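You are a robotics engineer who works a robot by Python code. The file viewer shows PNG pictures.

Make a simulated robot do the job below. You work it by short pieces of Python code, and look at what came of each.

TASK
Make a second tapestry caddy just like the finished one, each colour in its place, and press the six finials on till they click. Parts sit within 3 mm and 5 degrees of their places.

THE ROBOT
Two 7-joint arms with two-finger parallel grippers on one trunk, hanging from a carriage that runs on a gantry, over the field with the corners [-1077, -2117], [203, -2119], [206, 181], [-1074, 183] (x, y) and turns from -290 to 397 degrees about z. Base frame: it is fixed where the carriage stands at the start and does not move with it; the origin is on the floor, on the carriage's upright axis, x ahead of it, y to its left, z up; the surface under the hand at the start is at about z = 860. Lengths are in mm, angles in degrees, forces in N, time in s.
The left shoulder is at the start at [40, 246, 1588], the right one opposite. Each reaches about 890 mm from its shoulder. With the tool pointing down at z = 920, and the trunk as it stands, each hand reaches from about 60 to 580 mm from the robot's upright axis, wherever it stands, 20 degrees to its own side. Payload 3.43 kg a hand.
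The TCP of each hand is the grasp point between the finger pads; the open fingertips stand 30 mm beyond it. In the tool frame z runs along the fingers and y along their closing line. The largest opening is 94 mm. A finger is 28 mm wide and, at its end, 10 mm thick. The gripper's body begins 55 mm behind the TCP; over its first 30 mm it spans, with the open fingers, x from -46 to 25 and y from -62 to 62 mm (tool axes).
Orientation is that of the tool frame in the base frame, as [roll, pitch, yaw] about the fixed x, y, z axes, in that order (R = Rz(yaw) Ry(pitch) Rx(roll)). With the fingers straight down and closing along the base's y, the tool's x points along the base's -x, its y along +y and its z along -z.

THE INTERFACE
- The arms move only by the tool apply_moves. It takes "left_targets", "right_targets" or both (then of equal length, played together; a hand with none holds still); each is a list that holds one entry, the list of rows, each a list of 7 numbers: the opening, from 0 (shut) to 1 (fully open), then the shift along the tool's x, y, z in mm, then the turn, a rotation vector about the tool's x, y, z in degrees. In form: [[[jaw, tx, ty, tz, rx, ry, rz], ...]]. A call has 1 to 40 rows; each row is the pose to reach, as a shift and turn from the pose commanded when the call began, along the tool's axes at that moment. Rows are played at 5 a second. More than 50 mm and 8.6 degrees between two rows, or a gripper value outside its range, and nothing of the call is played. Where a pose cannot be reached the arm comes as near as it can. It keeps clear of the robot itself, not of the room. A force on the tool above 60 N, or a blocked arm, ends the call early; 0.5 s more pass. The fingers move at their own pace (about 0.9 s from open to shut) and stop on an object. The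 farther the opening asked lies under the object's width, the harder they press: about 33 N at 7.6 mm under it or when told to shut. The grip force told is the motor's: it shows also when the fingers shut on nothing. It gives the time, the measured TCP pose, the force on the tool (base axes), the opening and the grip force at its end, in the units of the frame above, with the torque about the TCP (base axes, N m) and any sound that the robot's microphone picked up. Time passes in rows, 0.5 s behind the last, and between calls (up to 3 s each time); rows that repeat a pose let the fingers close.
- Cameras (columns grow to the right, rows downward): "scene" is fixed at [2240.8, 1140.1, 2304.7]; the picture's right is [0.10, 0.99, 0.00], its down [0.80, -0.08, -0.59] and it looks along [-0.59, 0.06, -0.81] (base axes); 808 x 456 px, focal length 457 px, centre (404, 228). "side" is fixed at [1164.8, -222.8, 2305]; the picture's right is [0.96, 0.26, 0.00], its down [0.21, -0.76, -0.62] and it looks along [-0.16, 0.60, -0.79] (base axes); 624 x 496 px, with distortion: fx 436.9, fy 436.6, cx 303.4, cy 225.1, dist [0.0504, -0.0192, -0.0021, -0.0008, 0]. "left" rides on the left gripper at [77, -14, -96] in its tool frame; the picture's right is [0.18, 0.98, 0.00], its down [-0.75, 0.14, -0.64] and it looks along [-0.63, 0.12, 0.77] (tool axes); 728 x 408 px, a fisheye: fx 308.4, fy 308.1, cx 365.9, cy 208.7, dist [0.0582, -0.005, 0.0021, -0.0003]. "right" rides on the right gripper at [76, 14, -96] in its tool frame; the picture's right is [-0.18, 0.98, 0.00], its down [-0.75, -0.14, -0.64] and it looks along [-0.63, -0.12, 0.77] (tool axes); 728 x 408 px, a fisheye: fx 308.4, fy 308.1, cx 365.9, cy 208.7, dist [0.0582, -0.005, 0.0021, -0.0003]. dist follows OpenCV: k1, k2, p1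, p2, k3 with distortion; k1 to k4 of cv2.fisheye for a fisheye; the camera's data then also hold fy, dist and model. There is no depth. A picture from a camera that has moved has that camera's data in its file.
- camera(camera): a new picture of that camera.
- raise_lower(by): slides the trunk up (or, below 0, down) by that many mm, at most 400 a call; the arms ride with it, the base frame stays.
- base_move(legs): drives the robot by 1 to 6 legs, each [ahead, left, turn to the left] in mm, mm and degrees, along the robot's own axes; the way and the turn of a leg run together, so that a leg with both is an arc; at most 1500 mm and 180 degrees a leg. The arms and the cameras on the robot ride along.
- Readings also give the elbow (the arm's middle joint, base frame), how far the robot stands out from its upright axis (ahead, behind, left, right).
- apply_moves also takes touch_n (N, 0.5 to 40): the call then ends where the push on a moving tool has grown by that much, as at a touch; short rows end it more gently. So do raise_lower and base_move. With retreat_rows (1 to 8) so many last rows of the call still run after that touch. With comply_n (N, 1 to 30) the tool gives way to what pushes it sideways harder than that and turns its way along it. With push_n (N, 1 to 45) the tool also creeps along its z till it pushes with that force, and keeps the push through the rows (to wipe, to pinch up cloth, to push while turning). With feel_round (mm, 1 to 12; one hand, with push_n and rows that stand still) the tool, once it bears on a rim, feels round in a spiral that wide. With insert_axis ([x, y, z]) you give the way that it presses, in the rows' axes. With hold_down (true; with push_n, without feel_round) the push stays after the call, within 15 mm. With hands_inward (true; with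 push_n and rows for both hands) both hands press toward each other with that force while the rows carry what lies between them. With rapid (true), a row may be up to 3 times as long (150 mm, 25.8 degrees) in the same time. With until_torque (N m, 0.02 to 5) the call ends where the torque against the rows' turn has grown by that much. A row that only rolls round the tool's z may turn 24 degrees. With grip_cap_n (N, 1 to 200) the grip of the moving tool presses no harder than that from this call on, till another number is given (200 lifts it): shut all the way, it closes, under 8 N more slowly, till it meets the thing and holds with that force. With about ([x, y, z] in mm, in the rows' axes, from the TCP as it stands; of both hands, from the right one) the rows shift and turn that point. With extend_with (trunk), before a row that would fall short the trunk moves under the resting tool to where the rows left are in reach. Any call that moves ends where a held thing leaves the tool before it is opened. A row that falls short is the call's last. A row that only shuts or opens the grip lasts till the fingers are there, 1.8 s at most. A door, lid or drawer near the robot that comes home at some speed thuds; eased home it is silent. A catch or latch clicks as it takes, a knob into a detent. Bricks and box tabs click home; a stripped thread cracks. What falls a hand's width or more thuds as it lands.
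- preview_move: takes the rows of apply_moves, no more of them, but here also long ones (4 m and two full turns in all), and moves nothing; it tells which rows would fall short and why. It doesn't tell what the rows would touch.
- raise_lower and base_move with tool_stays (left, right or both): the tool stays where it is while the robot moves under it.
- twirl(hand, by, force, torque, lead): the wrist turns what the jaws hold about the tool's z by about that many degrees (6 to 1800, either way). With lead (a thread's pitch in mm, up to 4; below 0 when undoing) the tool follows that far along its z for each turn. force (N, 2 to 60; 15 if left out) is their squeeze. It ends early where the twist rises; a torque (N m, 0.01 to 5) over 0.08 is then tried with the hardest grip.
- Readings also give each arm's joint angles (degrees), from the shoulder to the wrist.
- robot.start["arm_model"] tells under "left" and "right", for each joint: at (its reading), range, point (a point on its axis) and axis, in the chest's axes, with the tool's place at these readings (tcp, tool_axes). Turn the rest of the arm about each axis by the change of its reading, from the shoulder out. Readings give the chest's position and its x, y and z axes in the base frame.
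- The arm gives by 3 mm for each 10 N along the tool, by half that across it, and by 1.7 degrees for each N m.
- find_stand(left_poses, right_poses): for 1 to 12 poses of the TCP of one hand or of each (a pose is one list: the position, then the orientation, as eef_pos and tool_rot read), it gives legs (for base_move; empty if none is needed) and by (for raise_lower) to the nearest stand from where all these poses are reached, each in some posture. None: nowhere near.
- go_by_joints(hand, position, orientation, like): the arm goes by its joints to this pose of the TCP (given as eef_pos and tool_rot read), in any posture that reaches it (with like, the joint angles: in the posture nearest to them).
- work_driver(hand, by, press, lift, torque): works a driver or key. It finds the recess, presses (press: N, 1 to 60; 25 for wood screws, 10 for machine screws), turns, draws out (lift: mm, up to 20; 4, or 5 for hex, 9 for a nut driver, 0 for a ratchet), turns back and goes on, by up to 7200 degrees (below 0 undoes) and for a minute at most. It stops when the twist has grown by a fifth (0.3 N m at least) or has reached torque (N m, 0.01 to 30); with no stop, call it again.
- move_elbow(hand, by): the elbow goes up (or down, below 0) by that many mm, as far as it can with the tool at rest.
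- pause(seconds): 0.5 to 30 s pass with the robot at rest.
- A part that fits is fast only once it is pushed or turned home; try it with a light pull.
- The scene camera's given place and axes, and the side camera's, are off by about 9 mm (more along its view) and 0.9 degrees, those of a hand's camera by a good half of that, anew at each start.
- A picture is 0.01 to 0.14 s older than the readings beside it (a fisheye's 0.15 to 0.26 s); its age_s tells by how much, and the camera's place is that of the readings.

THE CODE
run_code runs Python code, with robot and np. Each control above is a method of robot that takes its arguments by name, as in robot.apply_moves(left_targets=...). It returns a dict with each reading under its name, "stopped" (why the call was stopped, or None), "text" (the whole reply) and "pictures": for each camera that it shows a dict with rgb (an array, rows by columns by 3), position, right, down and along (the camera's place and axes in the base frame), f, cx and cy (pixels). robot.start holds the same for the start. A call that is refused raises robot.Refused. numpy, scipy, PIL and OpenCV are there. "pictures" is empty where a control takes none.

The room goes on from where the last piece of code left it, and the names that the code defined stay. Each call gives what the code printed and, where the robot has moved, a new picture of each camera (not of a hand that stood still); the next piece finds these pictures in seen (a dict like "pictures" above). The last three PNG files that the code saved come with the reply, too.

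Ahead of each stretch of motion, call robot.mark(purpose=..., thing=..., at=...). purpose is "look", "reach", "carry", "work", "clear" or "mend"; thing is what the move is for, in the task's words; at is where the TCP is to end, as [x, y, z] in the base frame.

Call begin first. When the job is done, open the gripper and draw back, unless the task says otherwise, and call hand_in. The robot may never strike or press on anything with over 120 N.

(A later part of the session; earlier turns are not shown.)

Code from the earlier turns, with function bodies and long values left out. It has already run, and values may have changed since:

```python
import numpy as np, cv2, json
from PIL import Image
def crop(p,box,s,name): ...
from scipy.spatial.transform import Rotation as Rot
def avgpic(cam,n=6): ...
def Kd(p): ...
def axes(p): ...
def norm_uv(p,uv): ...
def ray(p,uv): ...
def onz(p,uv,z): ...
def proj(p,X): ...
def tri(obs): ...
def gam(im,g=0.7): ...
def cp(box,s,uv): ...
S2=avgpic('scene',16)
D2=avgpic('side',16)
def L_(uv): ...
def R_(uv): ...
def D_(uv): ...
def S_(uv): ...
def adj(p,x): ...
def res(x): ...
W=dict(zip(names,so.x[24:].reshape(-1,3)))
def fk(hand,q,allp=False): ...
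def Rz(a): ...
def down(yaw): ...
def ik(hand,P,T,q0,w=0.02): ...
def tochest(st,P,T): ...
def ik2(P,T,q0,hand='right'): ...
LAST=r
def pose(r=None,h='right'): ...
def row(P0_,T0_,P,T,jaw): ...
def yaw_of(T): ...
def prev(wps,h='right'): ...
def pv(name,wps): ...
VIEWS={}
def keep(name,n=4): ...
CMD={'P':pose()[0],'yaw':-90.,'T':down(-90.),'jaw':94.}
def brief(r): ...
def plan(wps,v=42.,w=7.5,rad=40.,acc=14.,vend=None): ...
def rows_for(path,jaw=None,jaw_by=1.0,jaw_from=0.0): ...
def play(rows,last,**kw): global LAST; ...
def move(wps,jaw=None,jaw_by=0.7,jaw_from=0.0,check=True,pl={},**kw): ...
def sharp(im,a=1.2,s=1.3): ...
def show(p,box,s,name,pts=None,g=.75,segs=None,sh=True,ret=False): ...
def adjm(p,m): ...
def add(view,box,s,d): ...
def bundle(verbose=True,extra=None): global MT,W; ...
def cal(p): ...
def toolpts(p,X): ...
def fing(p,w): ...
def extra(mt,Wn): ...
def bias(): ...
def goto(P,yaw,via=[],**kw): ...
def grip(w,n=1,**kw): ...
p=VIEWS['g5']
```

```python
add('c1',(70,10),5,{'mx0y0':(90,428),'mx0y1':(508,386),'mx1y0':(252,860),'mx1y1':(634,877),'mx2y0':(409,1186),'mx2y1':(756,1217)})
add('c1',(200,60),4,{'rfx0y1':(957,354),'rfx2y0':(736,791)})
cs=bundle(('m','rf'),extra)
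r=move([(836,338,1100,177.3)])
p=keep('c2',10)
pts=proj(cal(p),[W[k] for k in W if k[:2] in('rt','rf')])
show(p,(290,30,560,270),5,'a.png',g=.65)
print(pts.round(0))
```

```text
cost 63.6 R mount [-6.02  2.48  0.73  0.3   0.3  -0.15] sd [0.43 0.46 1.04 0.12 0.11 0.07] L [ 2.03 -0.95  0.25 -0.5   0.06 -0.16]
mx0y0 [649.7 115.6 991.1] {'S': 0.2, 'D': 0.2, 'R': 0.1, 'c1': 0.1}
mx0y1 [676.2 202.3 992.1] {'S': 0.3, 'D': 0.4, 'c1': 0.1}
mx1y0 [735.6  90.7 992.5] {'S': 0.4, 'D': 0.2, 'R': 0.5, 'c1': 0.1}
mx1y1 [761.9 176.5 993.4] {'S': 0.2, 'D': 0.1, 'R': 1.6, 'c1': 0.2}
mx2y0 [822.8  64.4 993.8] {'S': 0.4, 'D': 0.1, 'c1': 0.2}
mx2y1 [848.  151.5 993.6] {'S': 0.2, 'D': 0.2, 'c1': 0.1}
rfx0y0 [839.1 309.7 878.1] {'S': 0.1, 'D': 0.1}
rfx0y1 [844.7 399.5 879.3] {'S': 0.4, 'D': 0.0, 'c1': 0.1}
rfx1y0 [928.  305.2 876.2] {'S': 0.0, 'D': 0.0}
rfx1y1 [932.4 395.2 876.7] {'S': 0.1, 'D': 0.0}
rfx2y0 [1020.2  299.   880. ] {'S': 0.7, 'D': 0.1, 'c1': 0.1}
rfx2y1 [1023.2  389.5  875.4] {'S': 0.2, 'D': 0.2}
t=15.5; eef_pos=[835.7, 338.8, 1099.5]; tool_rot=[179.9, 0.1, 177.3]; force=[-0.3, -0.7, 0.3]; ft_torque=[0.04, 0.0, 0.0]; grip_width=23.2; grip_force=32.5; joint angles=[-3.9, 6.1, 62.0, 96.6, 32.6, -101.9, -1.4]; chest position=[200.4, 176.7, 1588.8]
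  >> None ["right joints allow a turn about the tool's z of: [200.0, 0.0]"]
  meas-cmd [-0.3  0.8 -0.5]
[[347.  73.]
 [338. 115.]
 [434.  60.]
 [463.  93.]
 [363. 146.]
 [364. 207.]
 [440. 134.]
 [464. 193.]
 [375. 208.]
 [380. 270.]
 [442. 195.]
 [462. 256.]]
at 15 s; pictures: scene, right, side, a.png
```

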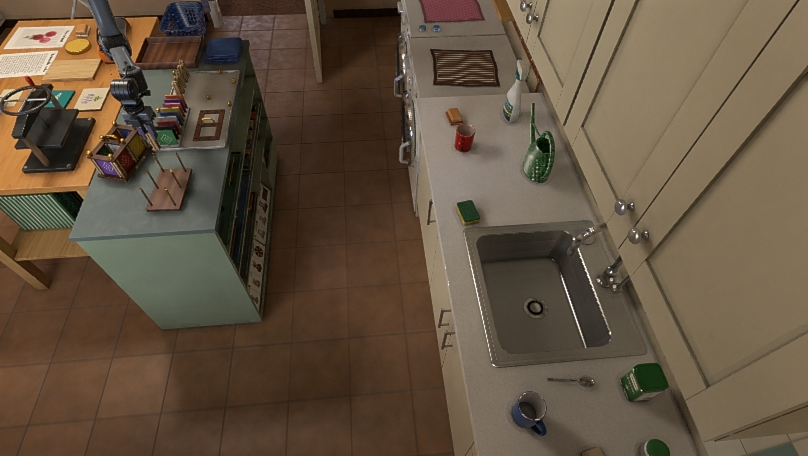

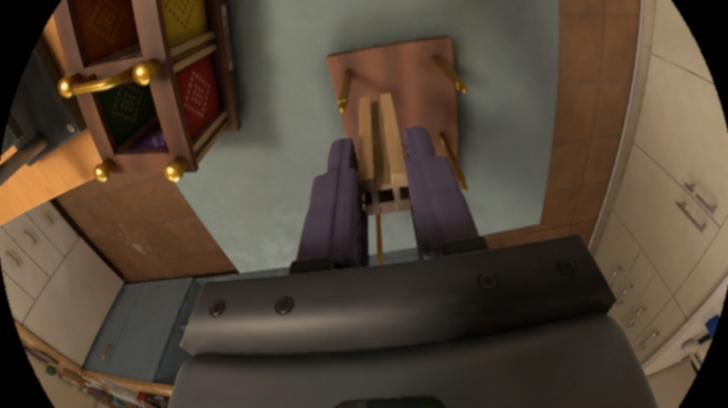

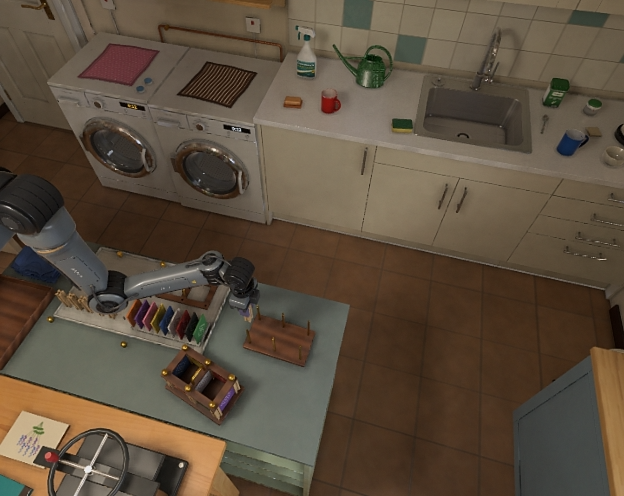

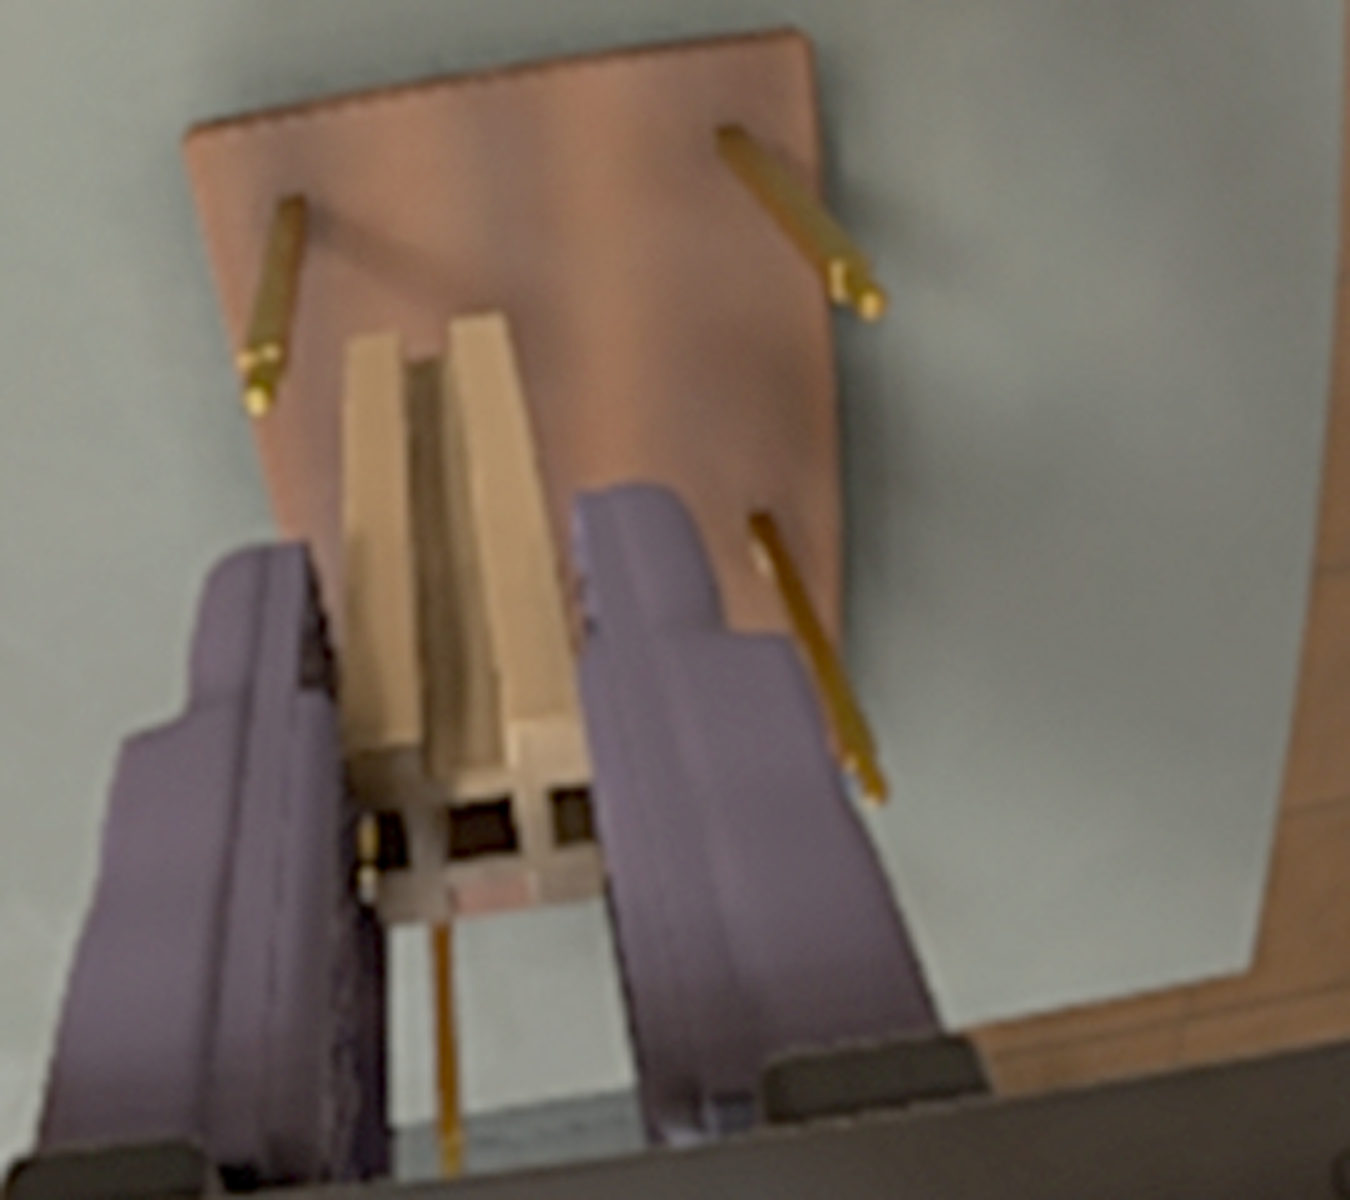

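```python
add('c2',(290,30),5,{'rtx0y0':(260,397),'rtx0y1':(870,299),'rtx1y1':(876,790),'rfx0y0':(292,211),'rfx0y1':(731,139),'rfx1y1':(762,523)})
add('c2',(0,0),1,{'mx1y0':(66.5,87.5),'mx1y1':(142,73.5),'mx2y0':(101,173.5),'mx2y1':(174,172.5)})
GR={f'x{i}y{j}':np.array([(i-1)*90.,(j-.5)*90.]) for i in range(3) for j in range(2)}
def fitgrid(Wn,pre):
    ks=[(p+k,g) for p in pre for k,g in GR.items() if p+k in Wn]
    X=np.array([Wn[k][:2] for k,g in ks]);G=np.array([g for k,g in ks]);c=X.mean(0)
    H=(X-c).T@(G-G.mean(0));a=np.arctan2(H[1,0]-H[0,1],H[0,0]+H[1,1]);Rm=Rz(np.degrees(a))[:2,:2];c=c-Rm@G.mean(0)
    r=list((X-(G@Rm.T+c)).ravel())
    for p in pre:
        z=np.array([Wn[p+k][2] for k in GR if p+k in Wn]);r+=list(z-z.mean())
    return c,np.degrees(a),np.array(r)
def extra2(mt,Wn):
    Wh={'h'+k:Wn['h'+k[1]+k[3]] for k in GR}
    return np.r_[extra(mt,Wn),fitgrid(Wn,['rt','rf'])[2]/.1,fitgrid(Wn,['m'])[2]/.3,fitgrid(Wh,['h'])[2]/.1]
cs=bundle(('r','m'),extra2)
BC,BY,_=fitgrid(W,['rt','rf']);print(BC,BY)
show(VIEWS['c2'],(325,55,475,200),9,'a.png',g=.65,pts=proj(cal(p),[W[k] for k in W if k[:2] in('rt','rf')]))
show(VIEWS['c2'],(345,160,425,225),14,'b.png',g=.5)
```

```text
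cost 97.5 R mount [-6.31  2.76  0.63  0.2   0.16 -0.11] sd [0.38 0.41 0.94 0.09 0.08 0.06] L [ 1.68 -0.6  -0.36 -0.56 -0.04 -0.11]
re0 [607.5 262.8 950.2] {'R': 0.1, 'D': 0.5}
re1 [606.9 338.7 949.9] {'R': 0.1, 'D': 0.1}
mx0y0 [649.4 116.5 991.1] {'S': 0.2, 'D': 0.3, 'R': 0.2, 'c1': 0.3}
mx0y1 [675.  202.9 991.3] {'S': 0.1, 'D': 0.2, 'c1': 0.5}
mx1y0 [735.7  91.4 991.3] {'S': 0.2, 'D': 0.1, 'R': 0.5, 'c1': 0.4, 'c2': 0.1}
mx1y1 [760.8 177.7 991.5] {'S': 0.1, 'D': 0.1, 'R': 0.5, 'c1': 0.9, 'c2': 0.5}
mx2y0 [822.4  66.2 991.4] {'S': 0.4, 'D': 0.1, 'c1': 0.3, 'c2': 0.1}
mx2y1 [847.5 153.  991.1] {'S': 0.1, 'D': 0.3, 'c1': 0.1, 'c2': 0.9}
rfx0y0 [837.9 311.6 877.1] {'S': 0.1, 'D': 0.1, 'c2': 0.4}
rtx0y0 [837.9 311.6 982.8] {'S': 1.0, 'D': 0.2, 'c2': 0.3}
rfx0y1 [842.  401.5 877.1] {'S': 0.2, 'D': 0.3, 'c1': 0.0, 'c2': 0.6}
rtx0y1 [842.  401.5 982.8] {'S': 0.7, 'D': 0.1, 'c2': 0.3}
rfx1y0 [927.8 307.5 877.1] {'S': 0.4, 'D': 0.4}
rtx1y0 [927.8 307.5 982.8] {'S': 0.3, 'D': 0.8}
rfx1y1 [931.9 397.4 877.1] {'S': 0.2, 'D': 0.3, 'c2': 0.5}
rtx1y1 [931.9 397.4 982.8] {'S': 0.8, 'D': 0.4, 'c2': 0.6}
rfx2y0 [1017.7  303.3  877.1] {'S': 0.1, 'D': 0.6, 'c1': 1.0}
rtx2y0 [1017.7  303.4  982.8] {'S': 0.1, 'D': 0.3}
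rfx2y1 [1021.8  393.3  877.1] {'S': 0.3, 'D': 0.9}
rtx2y1 [1021.8  393.3  982.8] {'S': 0.6, 'D': 0.4}
[929.85338846 352.42411888] -2.6183809537164557
at 15 s; pictures: a.png, b.png
```

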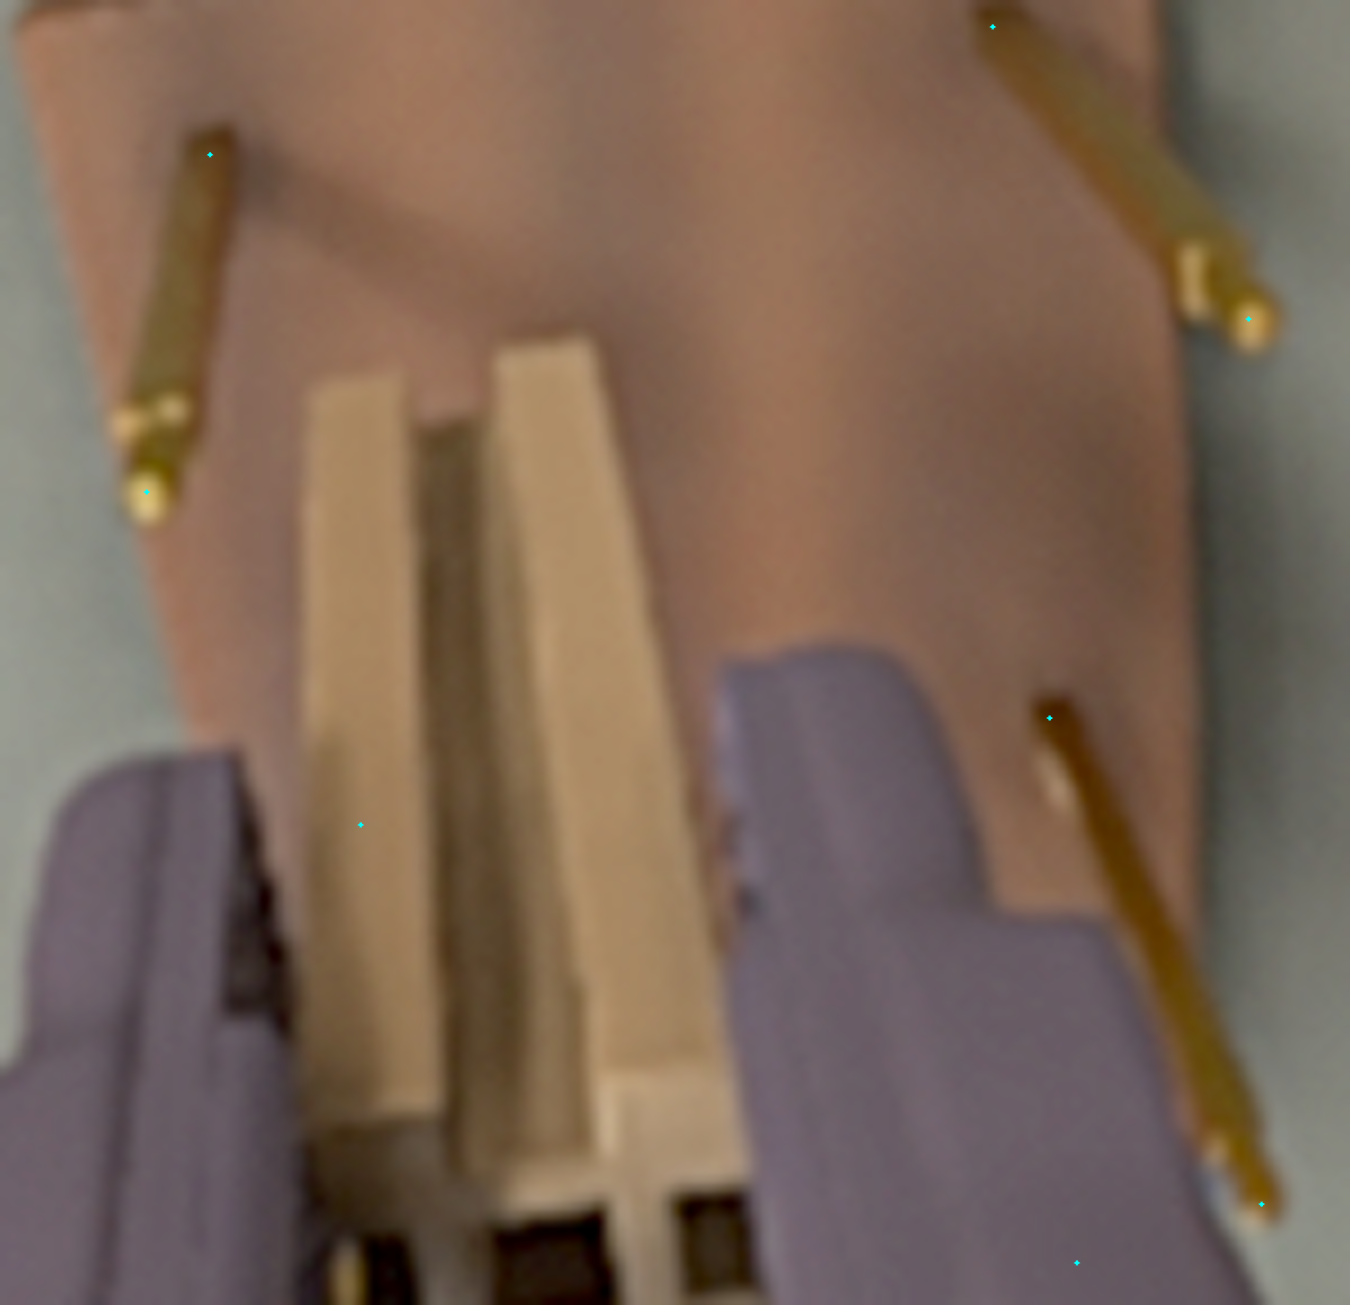

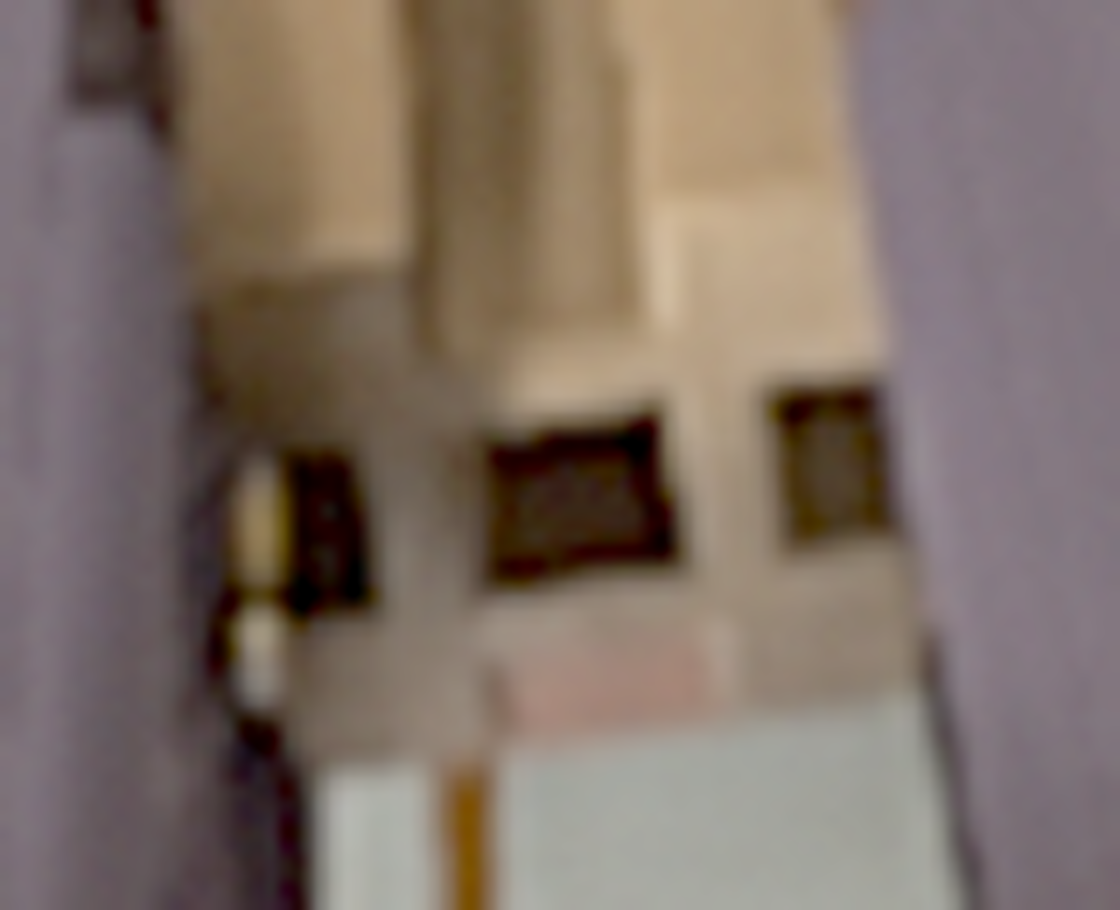

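```python
def intool(p,uv,zt):
    q=cal(p);o=p['T'].T@(q['position']-p['P']);d=ray(q,uv)@p['T']
    return o+d*((zt-o[2])/d[:,2])[:,None]
p=VIEWS['c2']
print('top hole',intool(p,[cp((345,160),14,u) for u in [(480,437),(665,408),(682,562),(485,590)]],5.6).round(1))
print('top near',intool(p,[cp((345,160),14,u) for u in [(200,295),(412,265),(640,205),(865,175)]],5.6).round(1))
for z in (90,93,96,99,102):
    print(z,intool(p,[cp((325,55),9,u) for u in [(311,383),(404,371),(496,350),(594,338)]],z).round(1).tolist())
print('cam in tool',(p['T'].T@(cal(p)['position']-p['P'])).round(1))
g=VIEWS['g5'];print('post at grasp in tool',(g['T'].T@(W['p5']-g['P'])).round(1), (g['T'].T@(W['p5']-[0,0,90]-g['P'])).round(1))
# frame thickness and finial height
print(onz(cal(g),[cp((230,10),3,u) for u in [(897,490),(1230,450)]],W['h00'][2]).round(1))
for z in (858,861,864,867): print(z,onz(cal(g),[cp((230,10),3,u) for u in [(895,478),(1220,439),(1025,122),(1303,334)]],z).round(1).tolist())
print(W['fD'],W['fC'],W['fF'])
for z in (850,853,856,859): print(z,onz(cal(g),[cp((230,10),3,u) for u in [(150,520)]],z).round(1).tolist())
```

```text
top hole [[ 0.4 -2.5  5.6]
 [ 0.4  3.   5.6]
 [-5.4  2.7  5.6]
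 [-5.4 -3.3  5.6]]
top near [[ 6.9 -9.6  5.6]
 [ 6.8 -3.5  5.6]
 [ 7.7  3.3  5.6]
 [ 7.5  9.7  5.6]]
90 [[12.3, -10.0, 90.0], [12.0, -3.5, 90.0], [12.4, 3.0, 90.0], [12.1, 9.8, 90.0]]
93 [[11.3, -10.3, 93.0], [11.0, -3.7, 93.0], [11.4, 2.9, 93.0], [11.0, 9.8, 93.0]]
96 [[10.3, -10.5, 96.0], [9.9, -3.8, 96.0], [10.3, 2.9, 96.0], [10.0, 9.9, 96.0]]
99 [[9.3, -10.8, 99.0], [8.9, -4.0, 99.0], [9.3, 2.8, 99.0], [9.0, 9.9, 99.0]]
102 [[8.2, -11.1, 102.0], [7.9, -4.2, 102.0], [8.3, 2.8, 102.0], [8.0, 10.0, 102.0]]
cam in tool [ 76.1   6.5 -96.6]
post at grasp in tool [-2.5  0.5  5.5] [-2.9  0.7 95.5]
[[439.7 392.3 871. ]
 [440.3 504.7 871. ]]
858 [[445.4, 398.2, 858.0], [445.6, 513.6, 858.0], [350.7, 423.3, 858.0], [411.1, 536.4, 858.0]]
861 [[443.2, 396.6, 861.0], [443.4, 510.2, 861.0], [349.9, 421.3, 861.0], [409.4, 532.7, 861.0]]
864 [[441.0, 395.0, 864.0], [441.2, 506.8, 864.0], [349.2, 419.3, 864.0], [407.7, 529.0, 864.0]]
867 [[438.8, 393.4, 867.0], [438.9, 503.5, 867.0], [348.4, 417.3, 867.0], [406.0, 525.2, 867.0]]
[350.26395981 420.10429947 878.8904364 ] [406.44428392 525.33269078 879.44198859] [425.37331624 199.25752715 872.57716433]
850 [[429.9, 195.1, 850.0]]
853 [[428.0, 196.5, 853.0]]
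856 [[426.1, 197.9, 856.0]]
859 [[424.2, 199.4, 859.0]]
at 15 s; pictures: none, as the robot has not moved
```

```python
for z in (858,861,864,867): print(z,onz(cal(g),[cp((230,10),3,u) for u in [(352,69),(456,52)]],z).round(1).tolist())
a=show(VIEWS['g5o'],(340,110,430,225),6,'',g=.5,ret=True);b=show(VIEWS['g5'],(340,110,430,225),6,'',g=.5,ret=True);c=show(VIEWS['c2'],(340,110,430,225),6,'',g=.5,ret=True)
Image.fromarray(np.hstack([a,b,c])).save('a.png')
Dn=avgpic('side',8)
Image.fromarray(np.hstack([show(D2,(110,285,220,355),7,'',ret=True),show(Dn,(110,285,220,355),7,'',ret=True)])).save('b.png')
Sn=avgpic('scene',8)
Image.fromarray(np.hstack([show(S2,(145,60,205,150),10,'',ret=True),show(Sn,(145,60,205,150),10,'',ret=True)])).save('c.png')
```

```text
858 [[325.6, 275.5, 858.0], [325.9, 296.5, 858.0]]
861 [[325.2, 275.7, 861.0], [325.6, 296.4, 861.0]]
864 [[324.9, 276.0, 864.0], [325.2, 296.4, 864.0]]
867 [[324.5, 276.3, 867.0], [324.8, 296.3, 867.0]]
at 15 s; pictures: a.png, b.png, c.png
```

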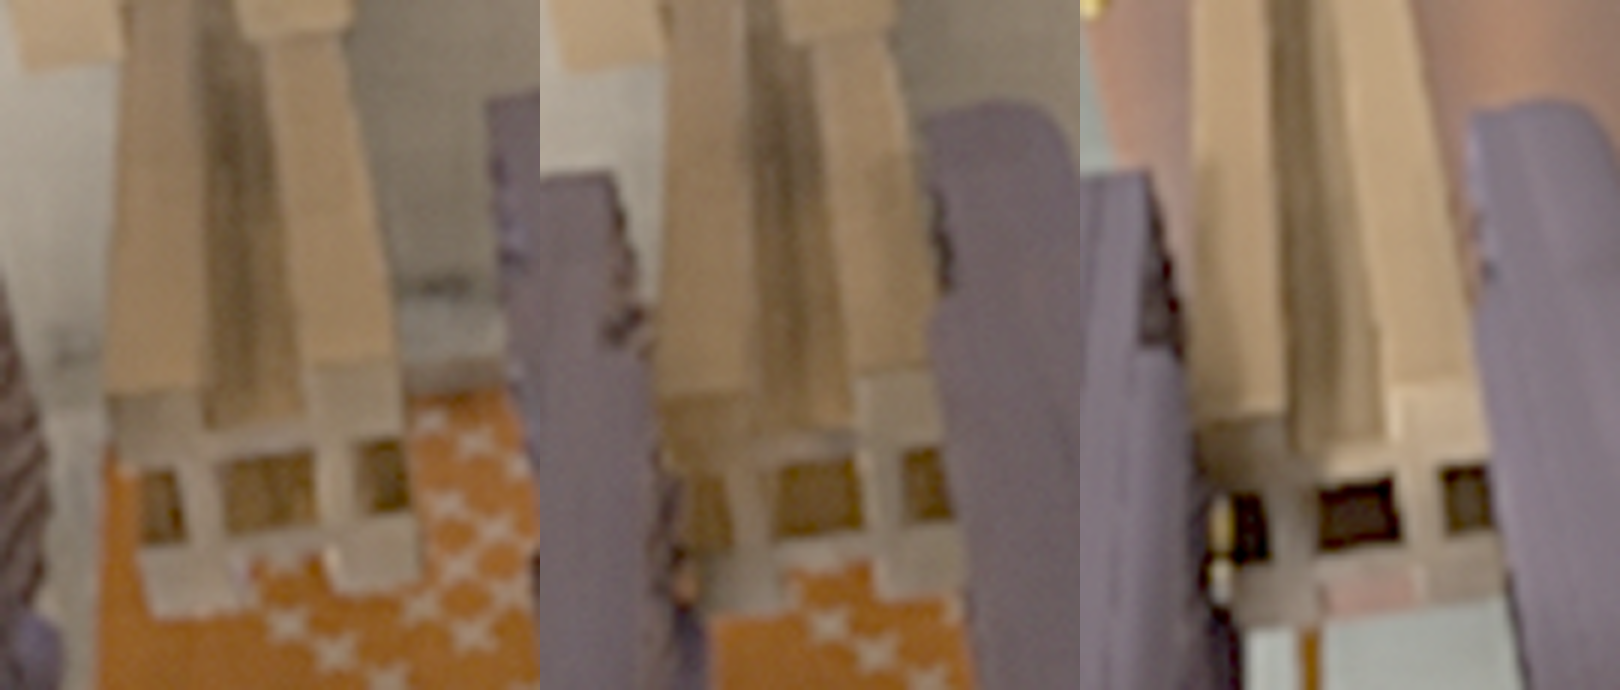

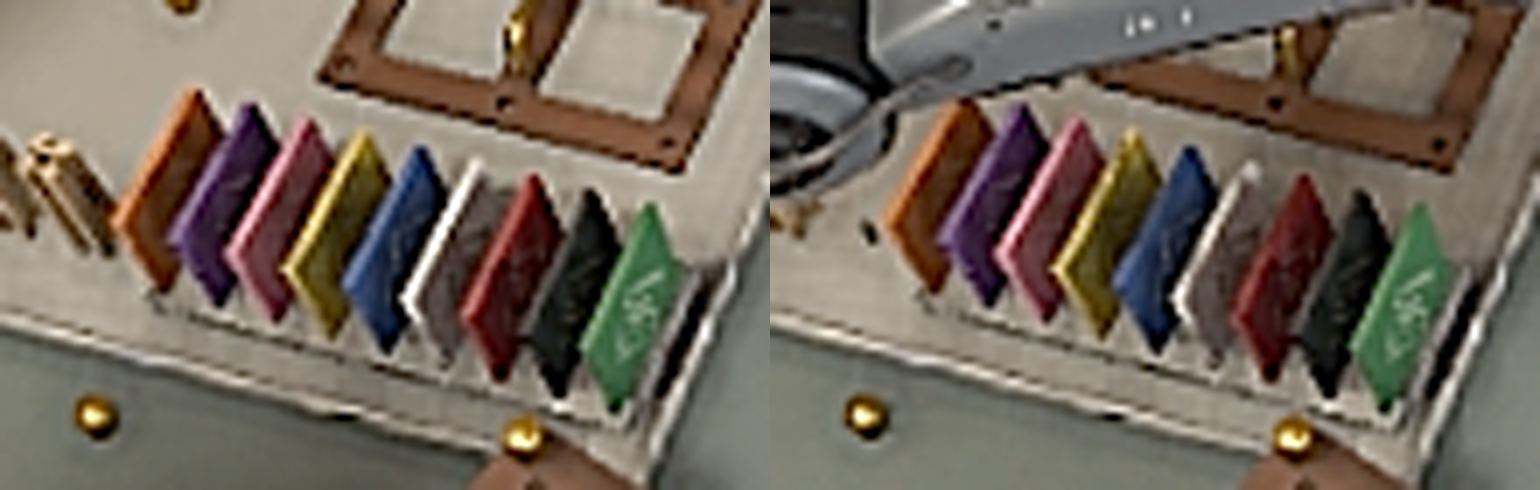

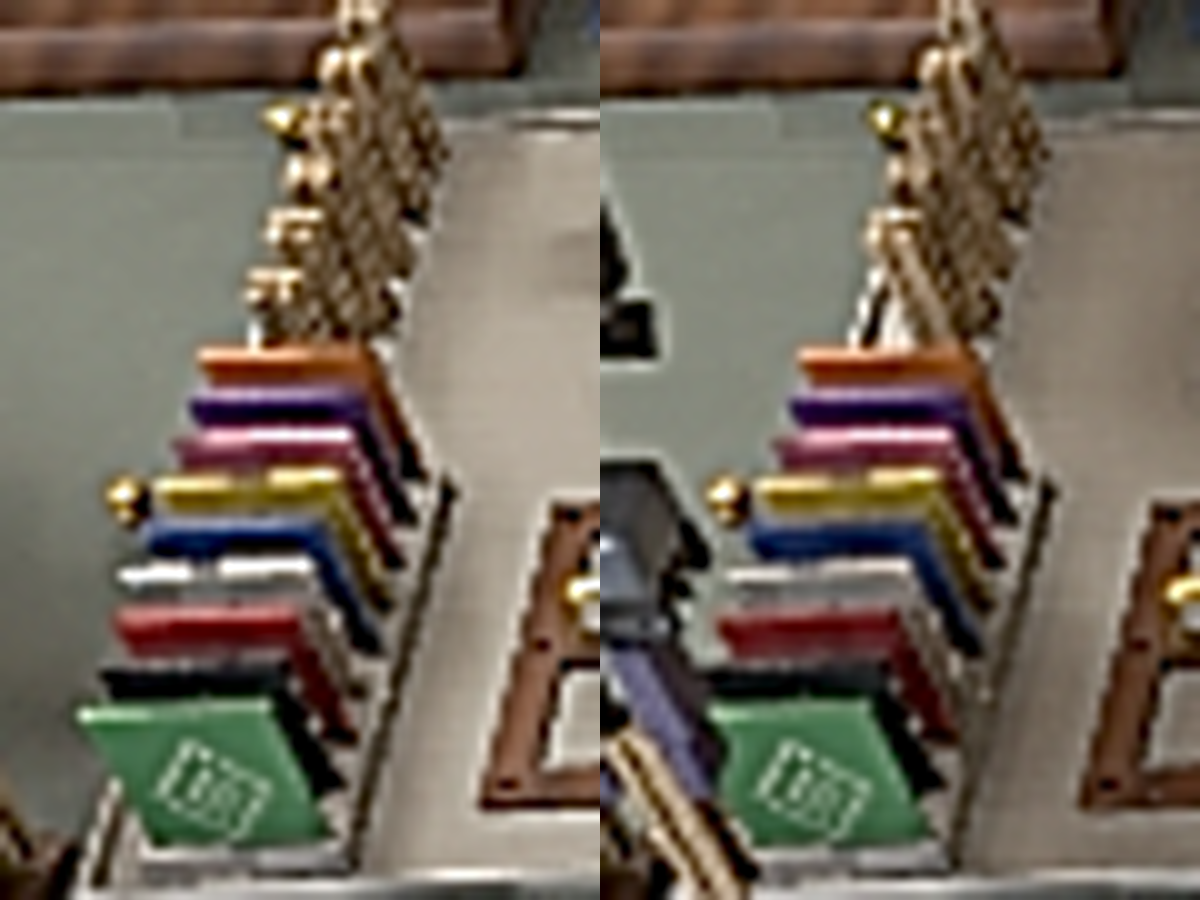

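```python
CMD['tilt']=np.zeros(3)
def TT(yaw,tilt): return down(yaw)@Rot.from_rotvec(np.radians(tilt)).as_matrix()
def play(rows,last,tilt=None,**kw):
    global LAST
    r=robot.apply_moves(right_targets=[rows],**kw);LAST=r
    CMD['jaw']=rows[-1][0]*94
    if tilt is not None: CMD['tilt']=np.array(tilt,float)
    CMD['P']=np.array(last[:3],float);CMD['yaw']=float(last[3]);CMD['T']=TT(last[3],CMD['tilt'])
    brief(r)
    if r['stopped'] or 'push_n' in kw or 'comply_n' in kw or np.linalg.norm(pose()[0]-CMD['P'])>6:
        print('  (command reset to the measured place; was off by',(pose()[0]-CMD['P']).round(1),')');CMD['P']=pose()[0]
    else: print('  meas-cmd',(pose()[0]-CMD['P']).round(1))
    return r
def mkrows(wps,jaw=None,jaw_by=0.7,jaw_from=0.0,pl={},tilt=None,tilt_from=0.,tilt_by=1.):
    path=plan(wps,**pl);n=len(path);j0=CMD['jaw'];j1=j0 if jaw is None else jaw
    t0=CMD['tilt'];t1=t0 if tilt is None else np.array(tilt,float)
    fr=lambda i,a,b:np.clip(((i+1)/n-a)/max(b-a,1e-6),0,1)
    return [row(CMD['P'],CMD['T'],q[:3],TT(q[3],t0+(t1-t0)*fr(i,tilt_from,tilt_by)),j0+(j1-j0)*fr(i,jaw_from,jaw_by)) for i,q in enumerate(path)],path,t1
def move(wps,jaw=None,jaw_by=0.7,jaw_from=0.0,check=True,pl={},tilt=None,tilt_from=0.,tilt_by=1.,**kw):
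    rows,path,t1=mkrows(wps,jaw,jaw_by,jaw_from,pl,tilt,tilt_from,tilt_by)
    if check:
        t=robot.preview_move(right_targets=[rows])['text']
        if 'every row' not in t: raise RuntimeError(t)
    return play(rows,path[-1],tilt=t1,**kw)
def brief(r):
    ks=['t','right_eef_pos','right_tool_rot','right_force','right_ft_torque','right_grip_width','right_grip_force','right_joint angles','chest position']
    print('; '.join(f"{k.replace('right_','')}={np.round(r[k],2).tolist()}" for k in ks if k in r))
    std=('t:','left_','right_','trunk travel','robot x','stands out','chest','right joints allow','left joints allow')
    ex=[l for l in r['text'].split('\n') if not l.startswith(std)]
    if ex or r['stopped']: print('  >>',r['stopped'],ex)
def rod(k): return BC+Rz(BY)[:2,:2]@GR[k]
tl=[-0.15,-2.0,0];b=np.array([1.2,-0.3,93.])
tgt=np.r_[rod('x0y0'),994]-TT(180+BY,tl)@b;print(tgt)
robot.mark(purpose="carry",thing="post onto its rod",at=[float(tgt[0]),float(tgt[1]),970])
move([tuple(tgt+[0,0,.5])+(180+BY,)],tilt=tl,pl=dict(acc=8))
P,T=pose();print('bottom',(P+T@b).round(1),'rod',rod('x0y0').round(1))
p=keep('c3',6)
show(p,(310,20,530,230),6,'a.png',g=.65,pts=proj(cal(p),[W[k] for k in W if k[:2] in('rt','rf')]))
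```

```text
[ 835.84992005  311.73255997 1086.98569286]
t=16.4; eef_pos=[835.6, 311.0, 1086.2]; tool_rot=[179.9, 2.2, 177.1]; force=[-0.3, -0.6, -0.5]; ft_torque=[-0.02, 0.01, 0.0]; grip_width=23.2; grip_force=33.0; joint angles=[-4.1, 3.2, 65.9, 97.4, 32.1, -97.8, -4.9]; chest position=[200.3, 176.6, 1588.8]
  meas-cmd [-0.2 -0.7 -1.3]
bottom [838.  310.7 993.2] rod [837.9 311.6]
at 16 s; pictures: scene, right, side, a.png
```

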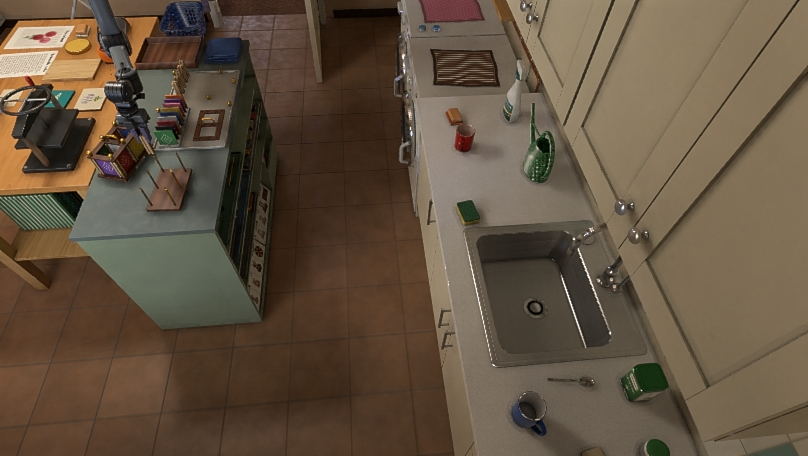

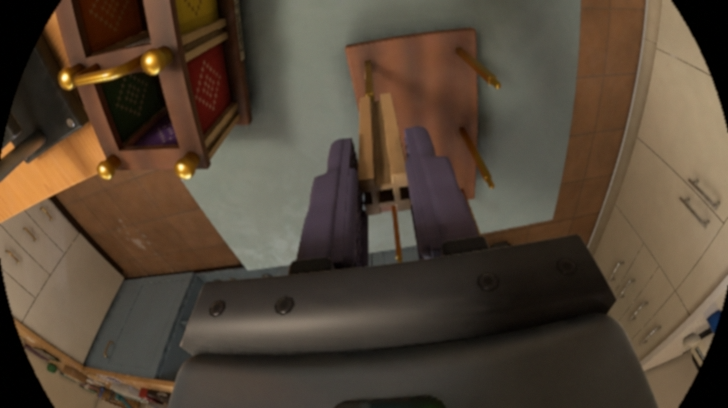

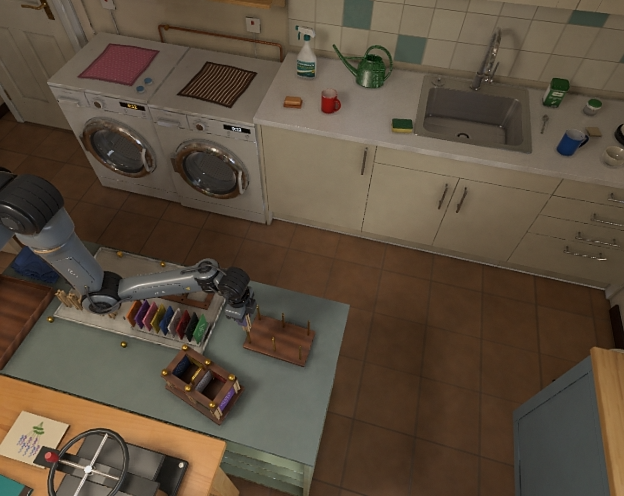

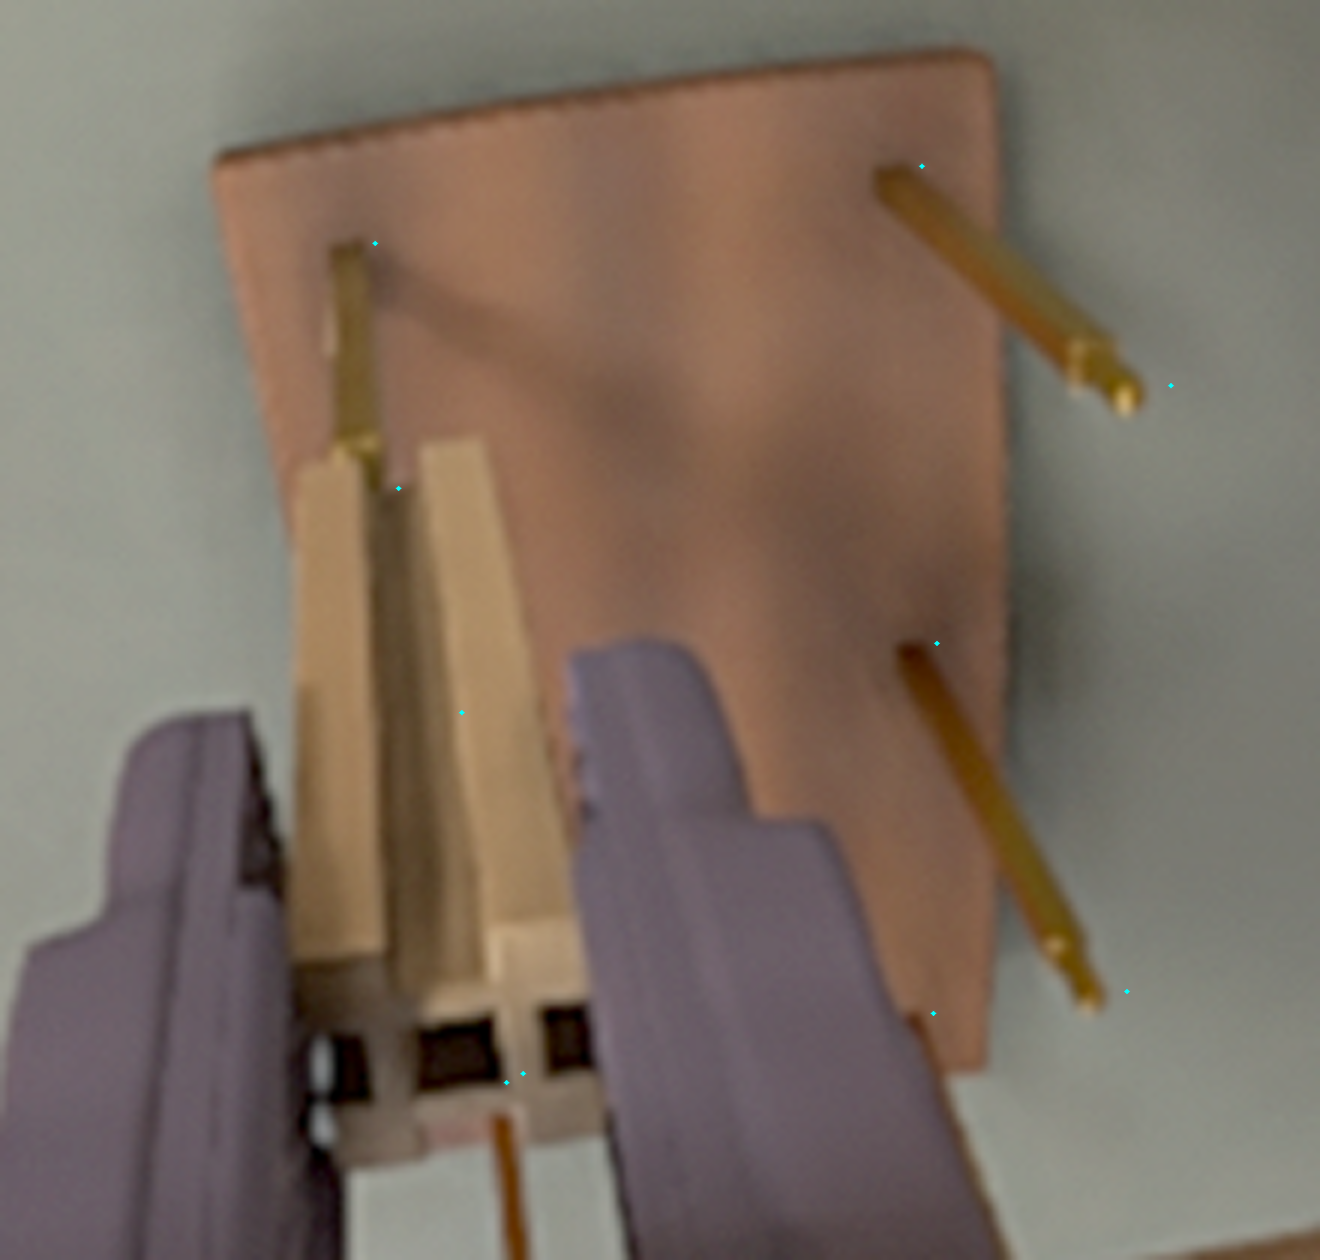

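```python
for i in range(3):
    r=robot.camera(camera='right');q=r['pictures']['right']
    print({k:v for k,v in r.items() if k not in('pictures',)},q['position'],q['along'],q['age_s'])
print(VIEWS['c3']['position'],VIEWS['c3']['along'],VIEWS['c3']['P'],seen['right']['position'])
p=keep('c3b',6)
show(p,(310,20,530,230),6,'a.png',g=.65,pts=proj(cal(p),[W[k] for k in W if k[:2] in('rt','rf')]))
for k,v in VIEWS.items(): print(k,(v['T'].T@(v['position']-v['P'])).round(1),(axes(v)@v['T'])[2].round(4))
```

```text
{'stopped': None, 'text': 'taken', 'taken': ''} [ 756.   329.3 1178.7] [ 0.654  -0.1483 -0.7419] 0.25
{'stopped': None, 'text': 'taken', 'taken': ''} [ 756.   329.3 1178.7] [ 0.654  -0.1483 -0.7419] 0.25
{'stopped': None, 'text': 'taken', 'taken': ''} [ 756.   329.3 1178.7] [ 0.654  -0.1483 -0.7419] 0.25
[ 756.   329.3 1178.7] [ 0.654  -0.1483 -0.7419] [ 835.6  311.  1086.2] [ 756.   329.3 1178.7]
start [ 77.1  13.7 -96. ] [-0.6325 -0.1166  0.7657]
drive [ 77.2  13.2 -95.3] [-0.6318 -0.1172  0.7662]
h5 [ 77.   13.9 -97.4] [-0.63   -0.1171  0.7677]
g5o [ 76.6  14.1 -95.9] [-0.6324 -0.1186  0.7655]
g5 [ 76.6  14.2 -95.7] [-0.6331 -0.1194  0.7648]
c1 [ 76.5  13.6 -96.2] [-0.6322 -0.1194  0.7656]
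c2 [ 77.4  13.1 -95.3] [-0.6293 -0.117   0.7683]
c3 [ 76.8  14.4 -95.5] [-0.6317 -0.1164  0.7664]
c3b [ 76.8  14.4 -95.5] [-0.6317 -0.1164  0.7664]
at 16 s; pictures: a.png
```

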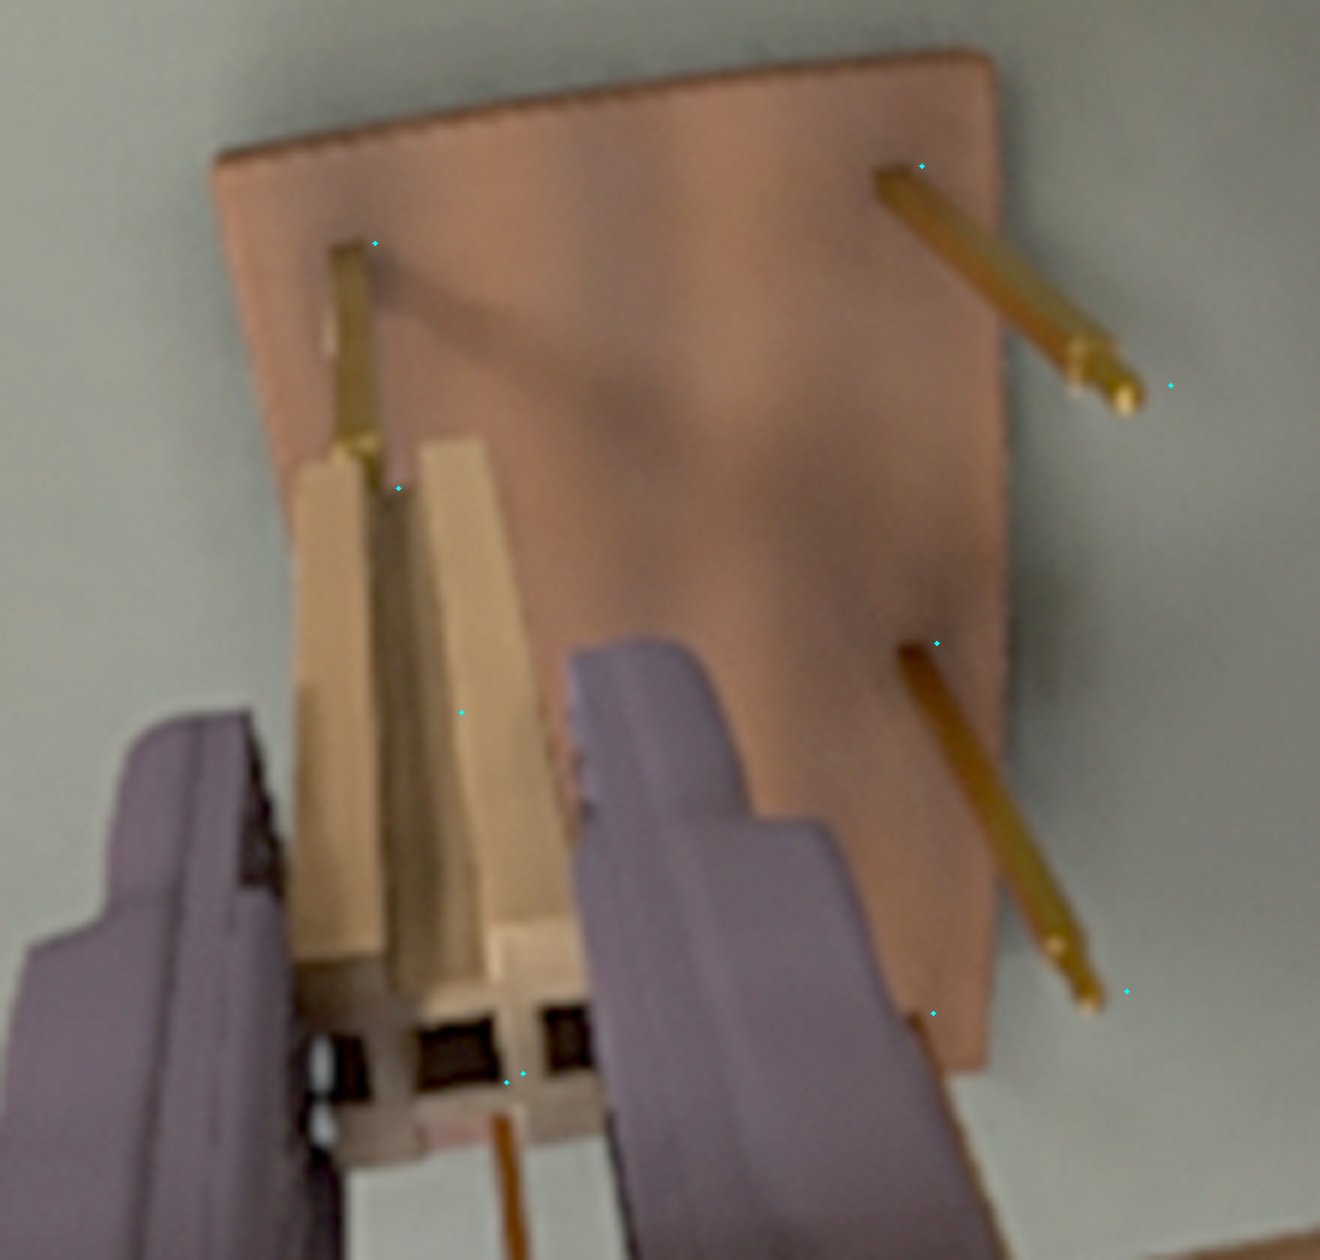

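```python
r=robot.pause(seconds=0.5);LAST=r;brief(r)
p=keep('c3b',6);print(p['position'],p['along'],p['age_s'])
show(p,(310,20,530,230),6,'a.png',g=.65,pts=proj(cal(p),[W[k] for k in W if k[:2] in('rt','rf')]))
```

```text
t=16.9; eef_pos=[835.9, 311.4, 1086.4]; tool_rot=[179.8, 2.2, 177.4]; force=[0.3, 0.3, -0.1]; ft_torque=[0.01, 0.0, 0.0]; grip_width=23.2; grip_force=32.6; joint angles=[-4.1, 3.2, 65.8, 97.4, 32.1, -97.9, -4.9]; chest position=[200.5, 176.7, 1588.8]
[ 756.3  329.7 1179. ] [ 0.6542 -0.1485 -0.7416] 0.227
at 17 s; pictures: scene, side, a.png
```

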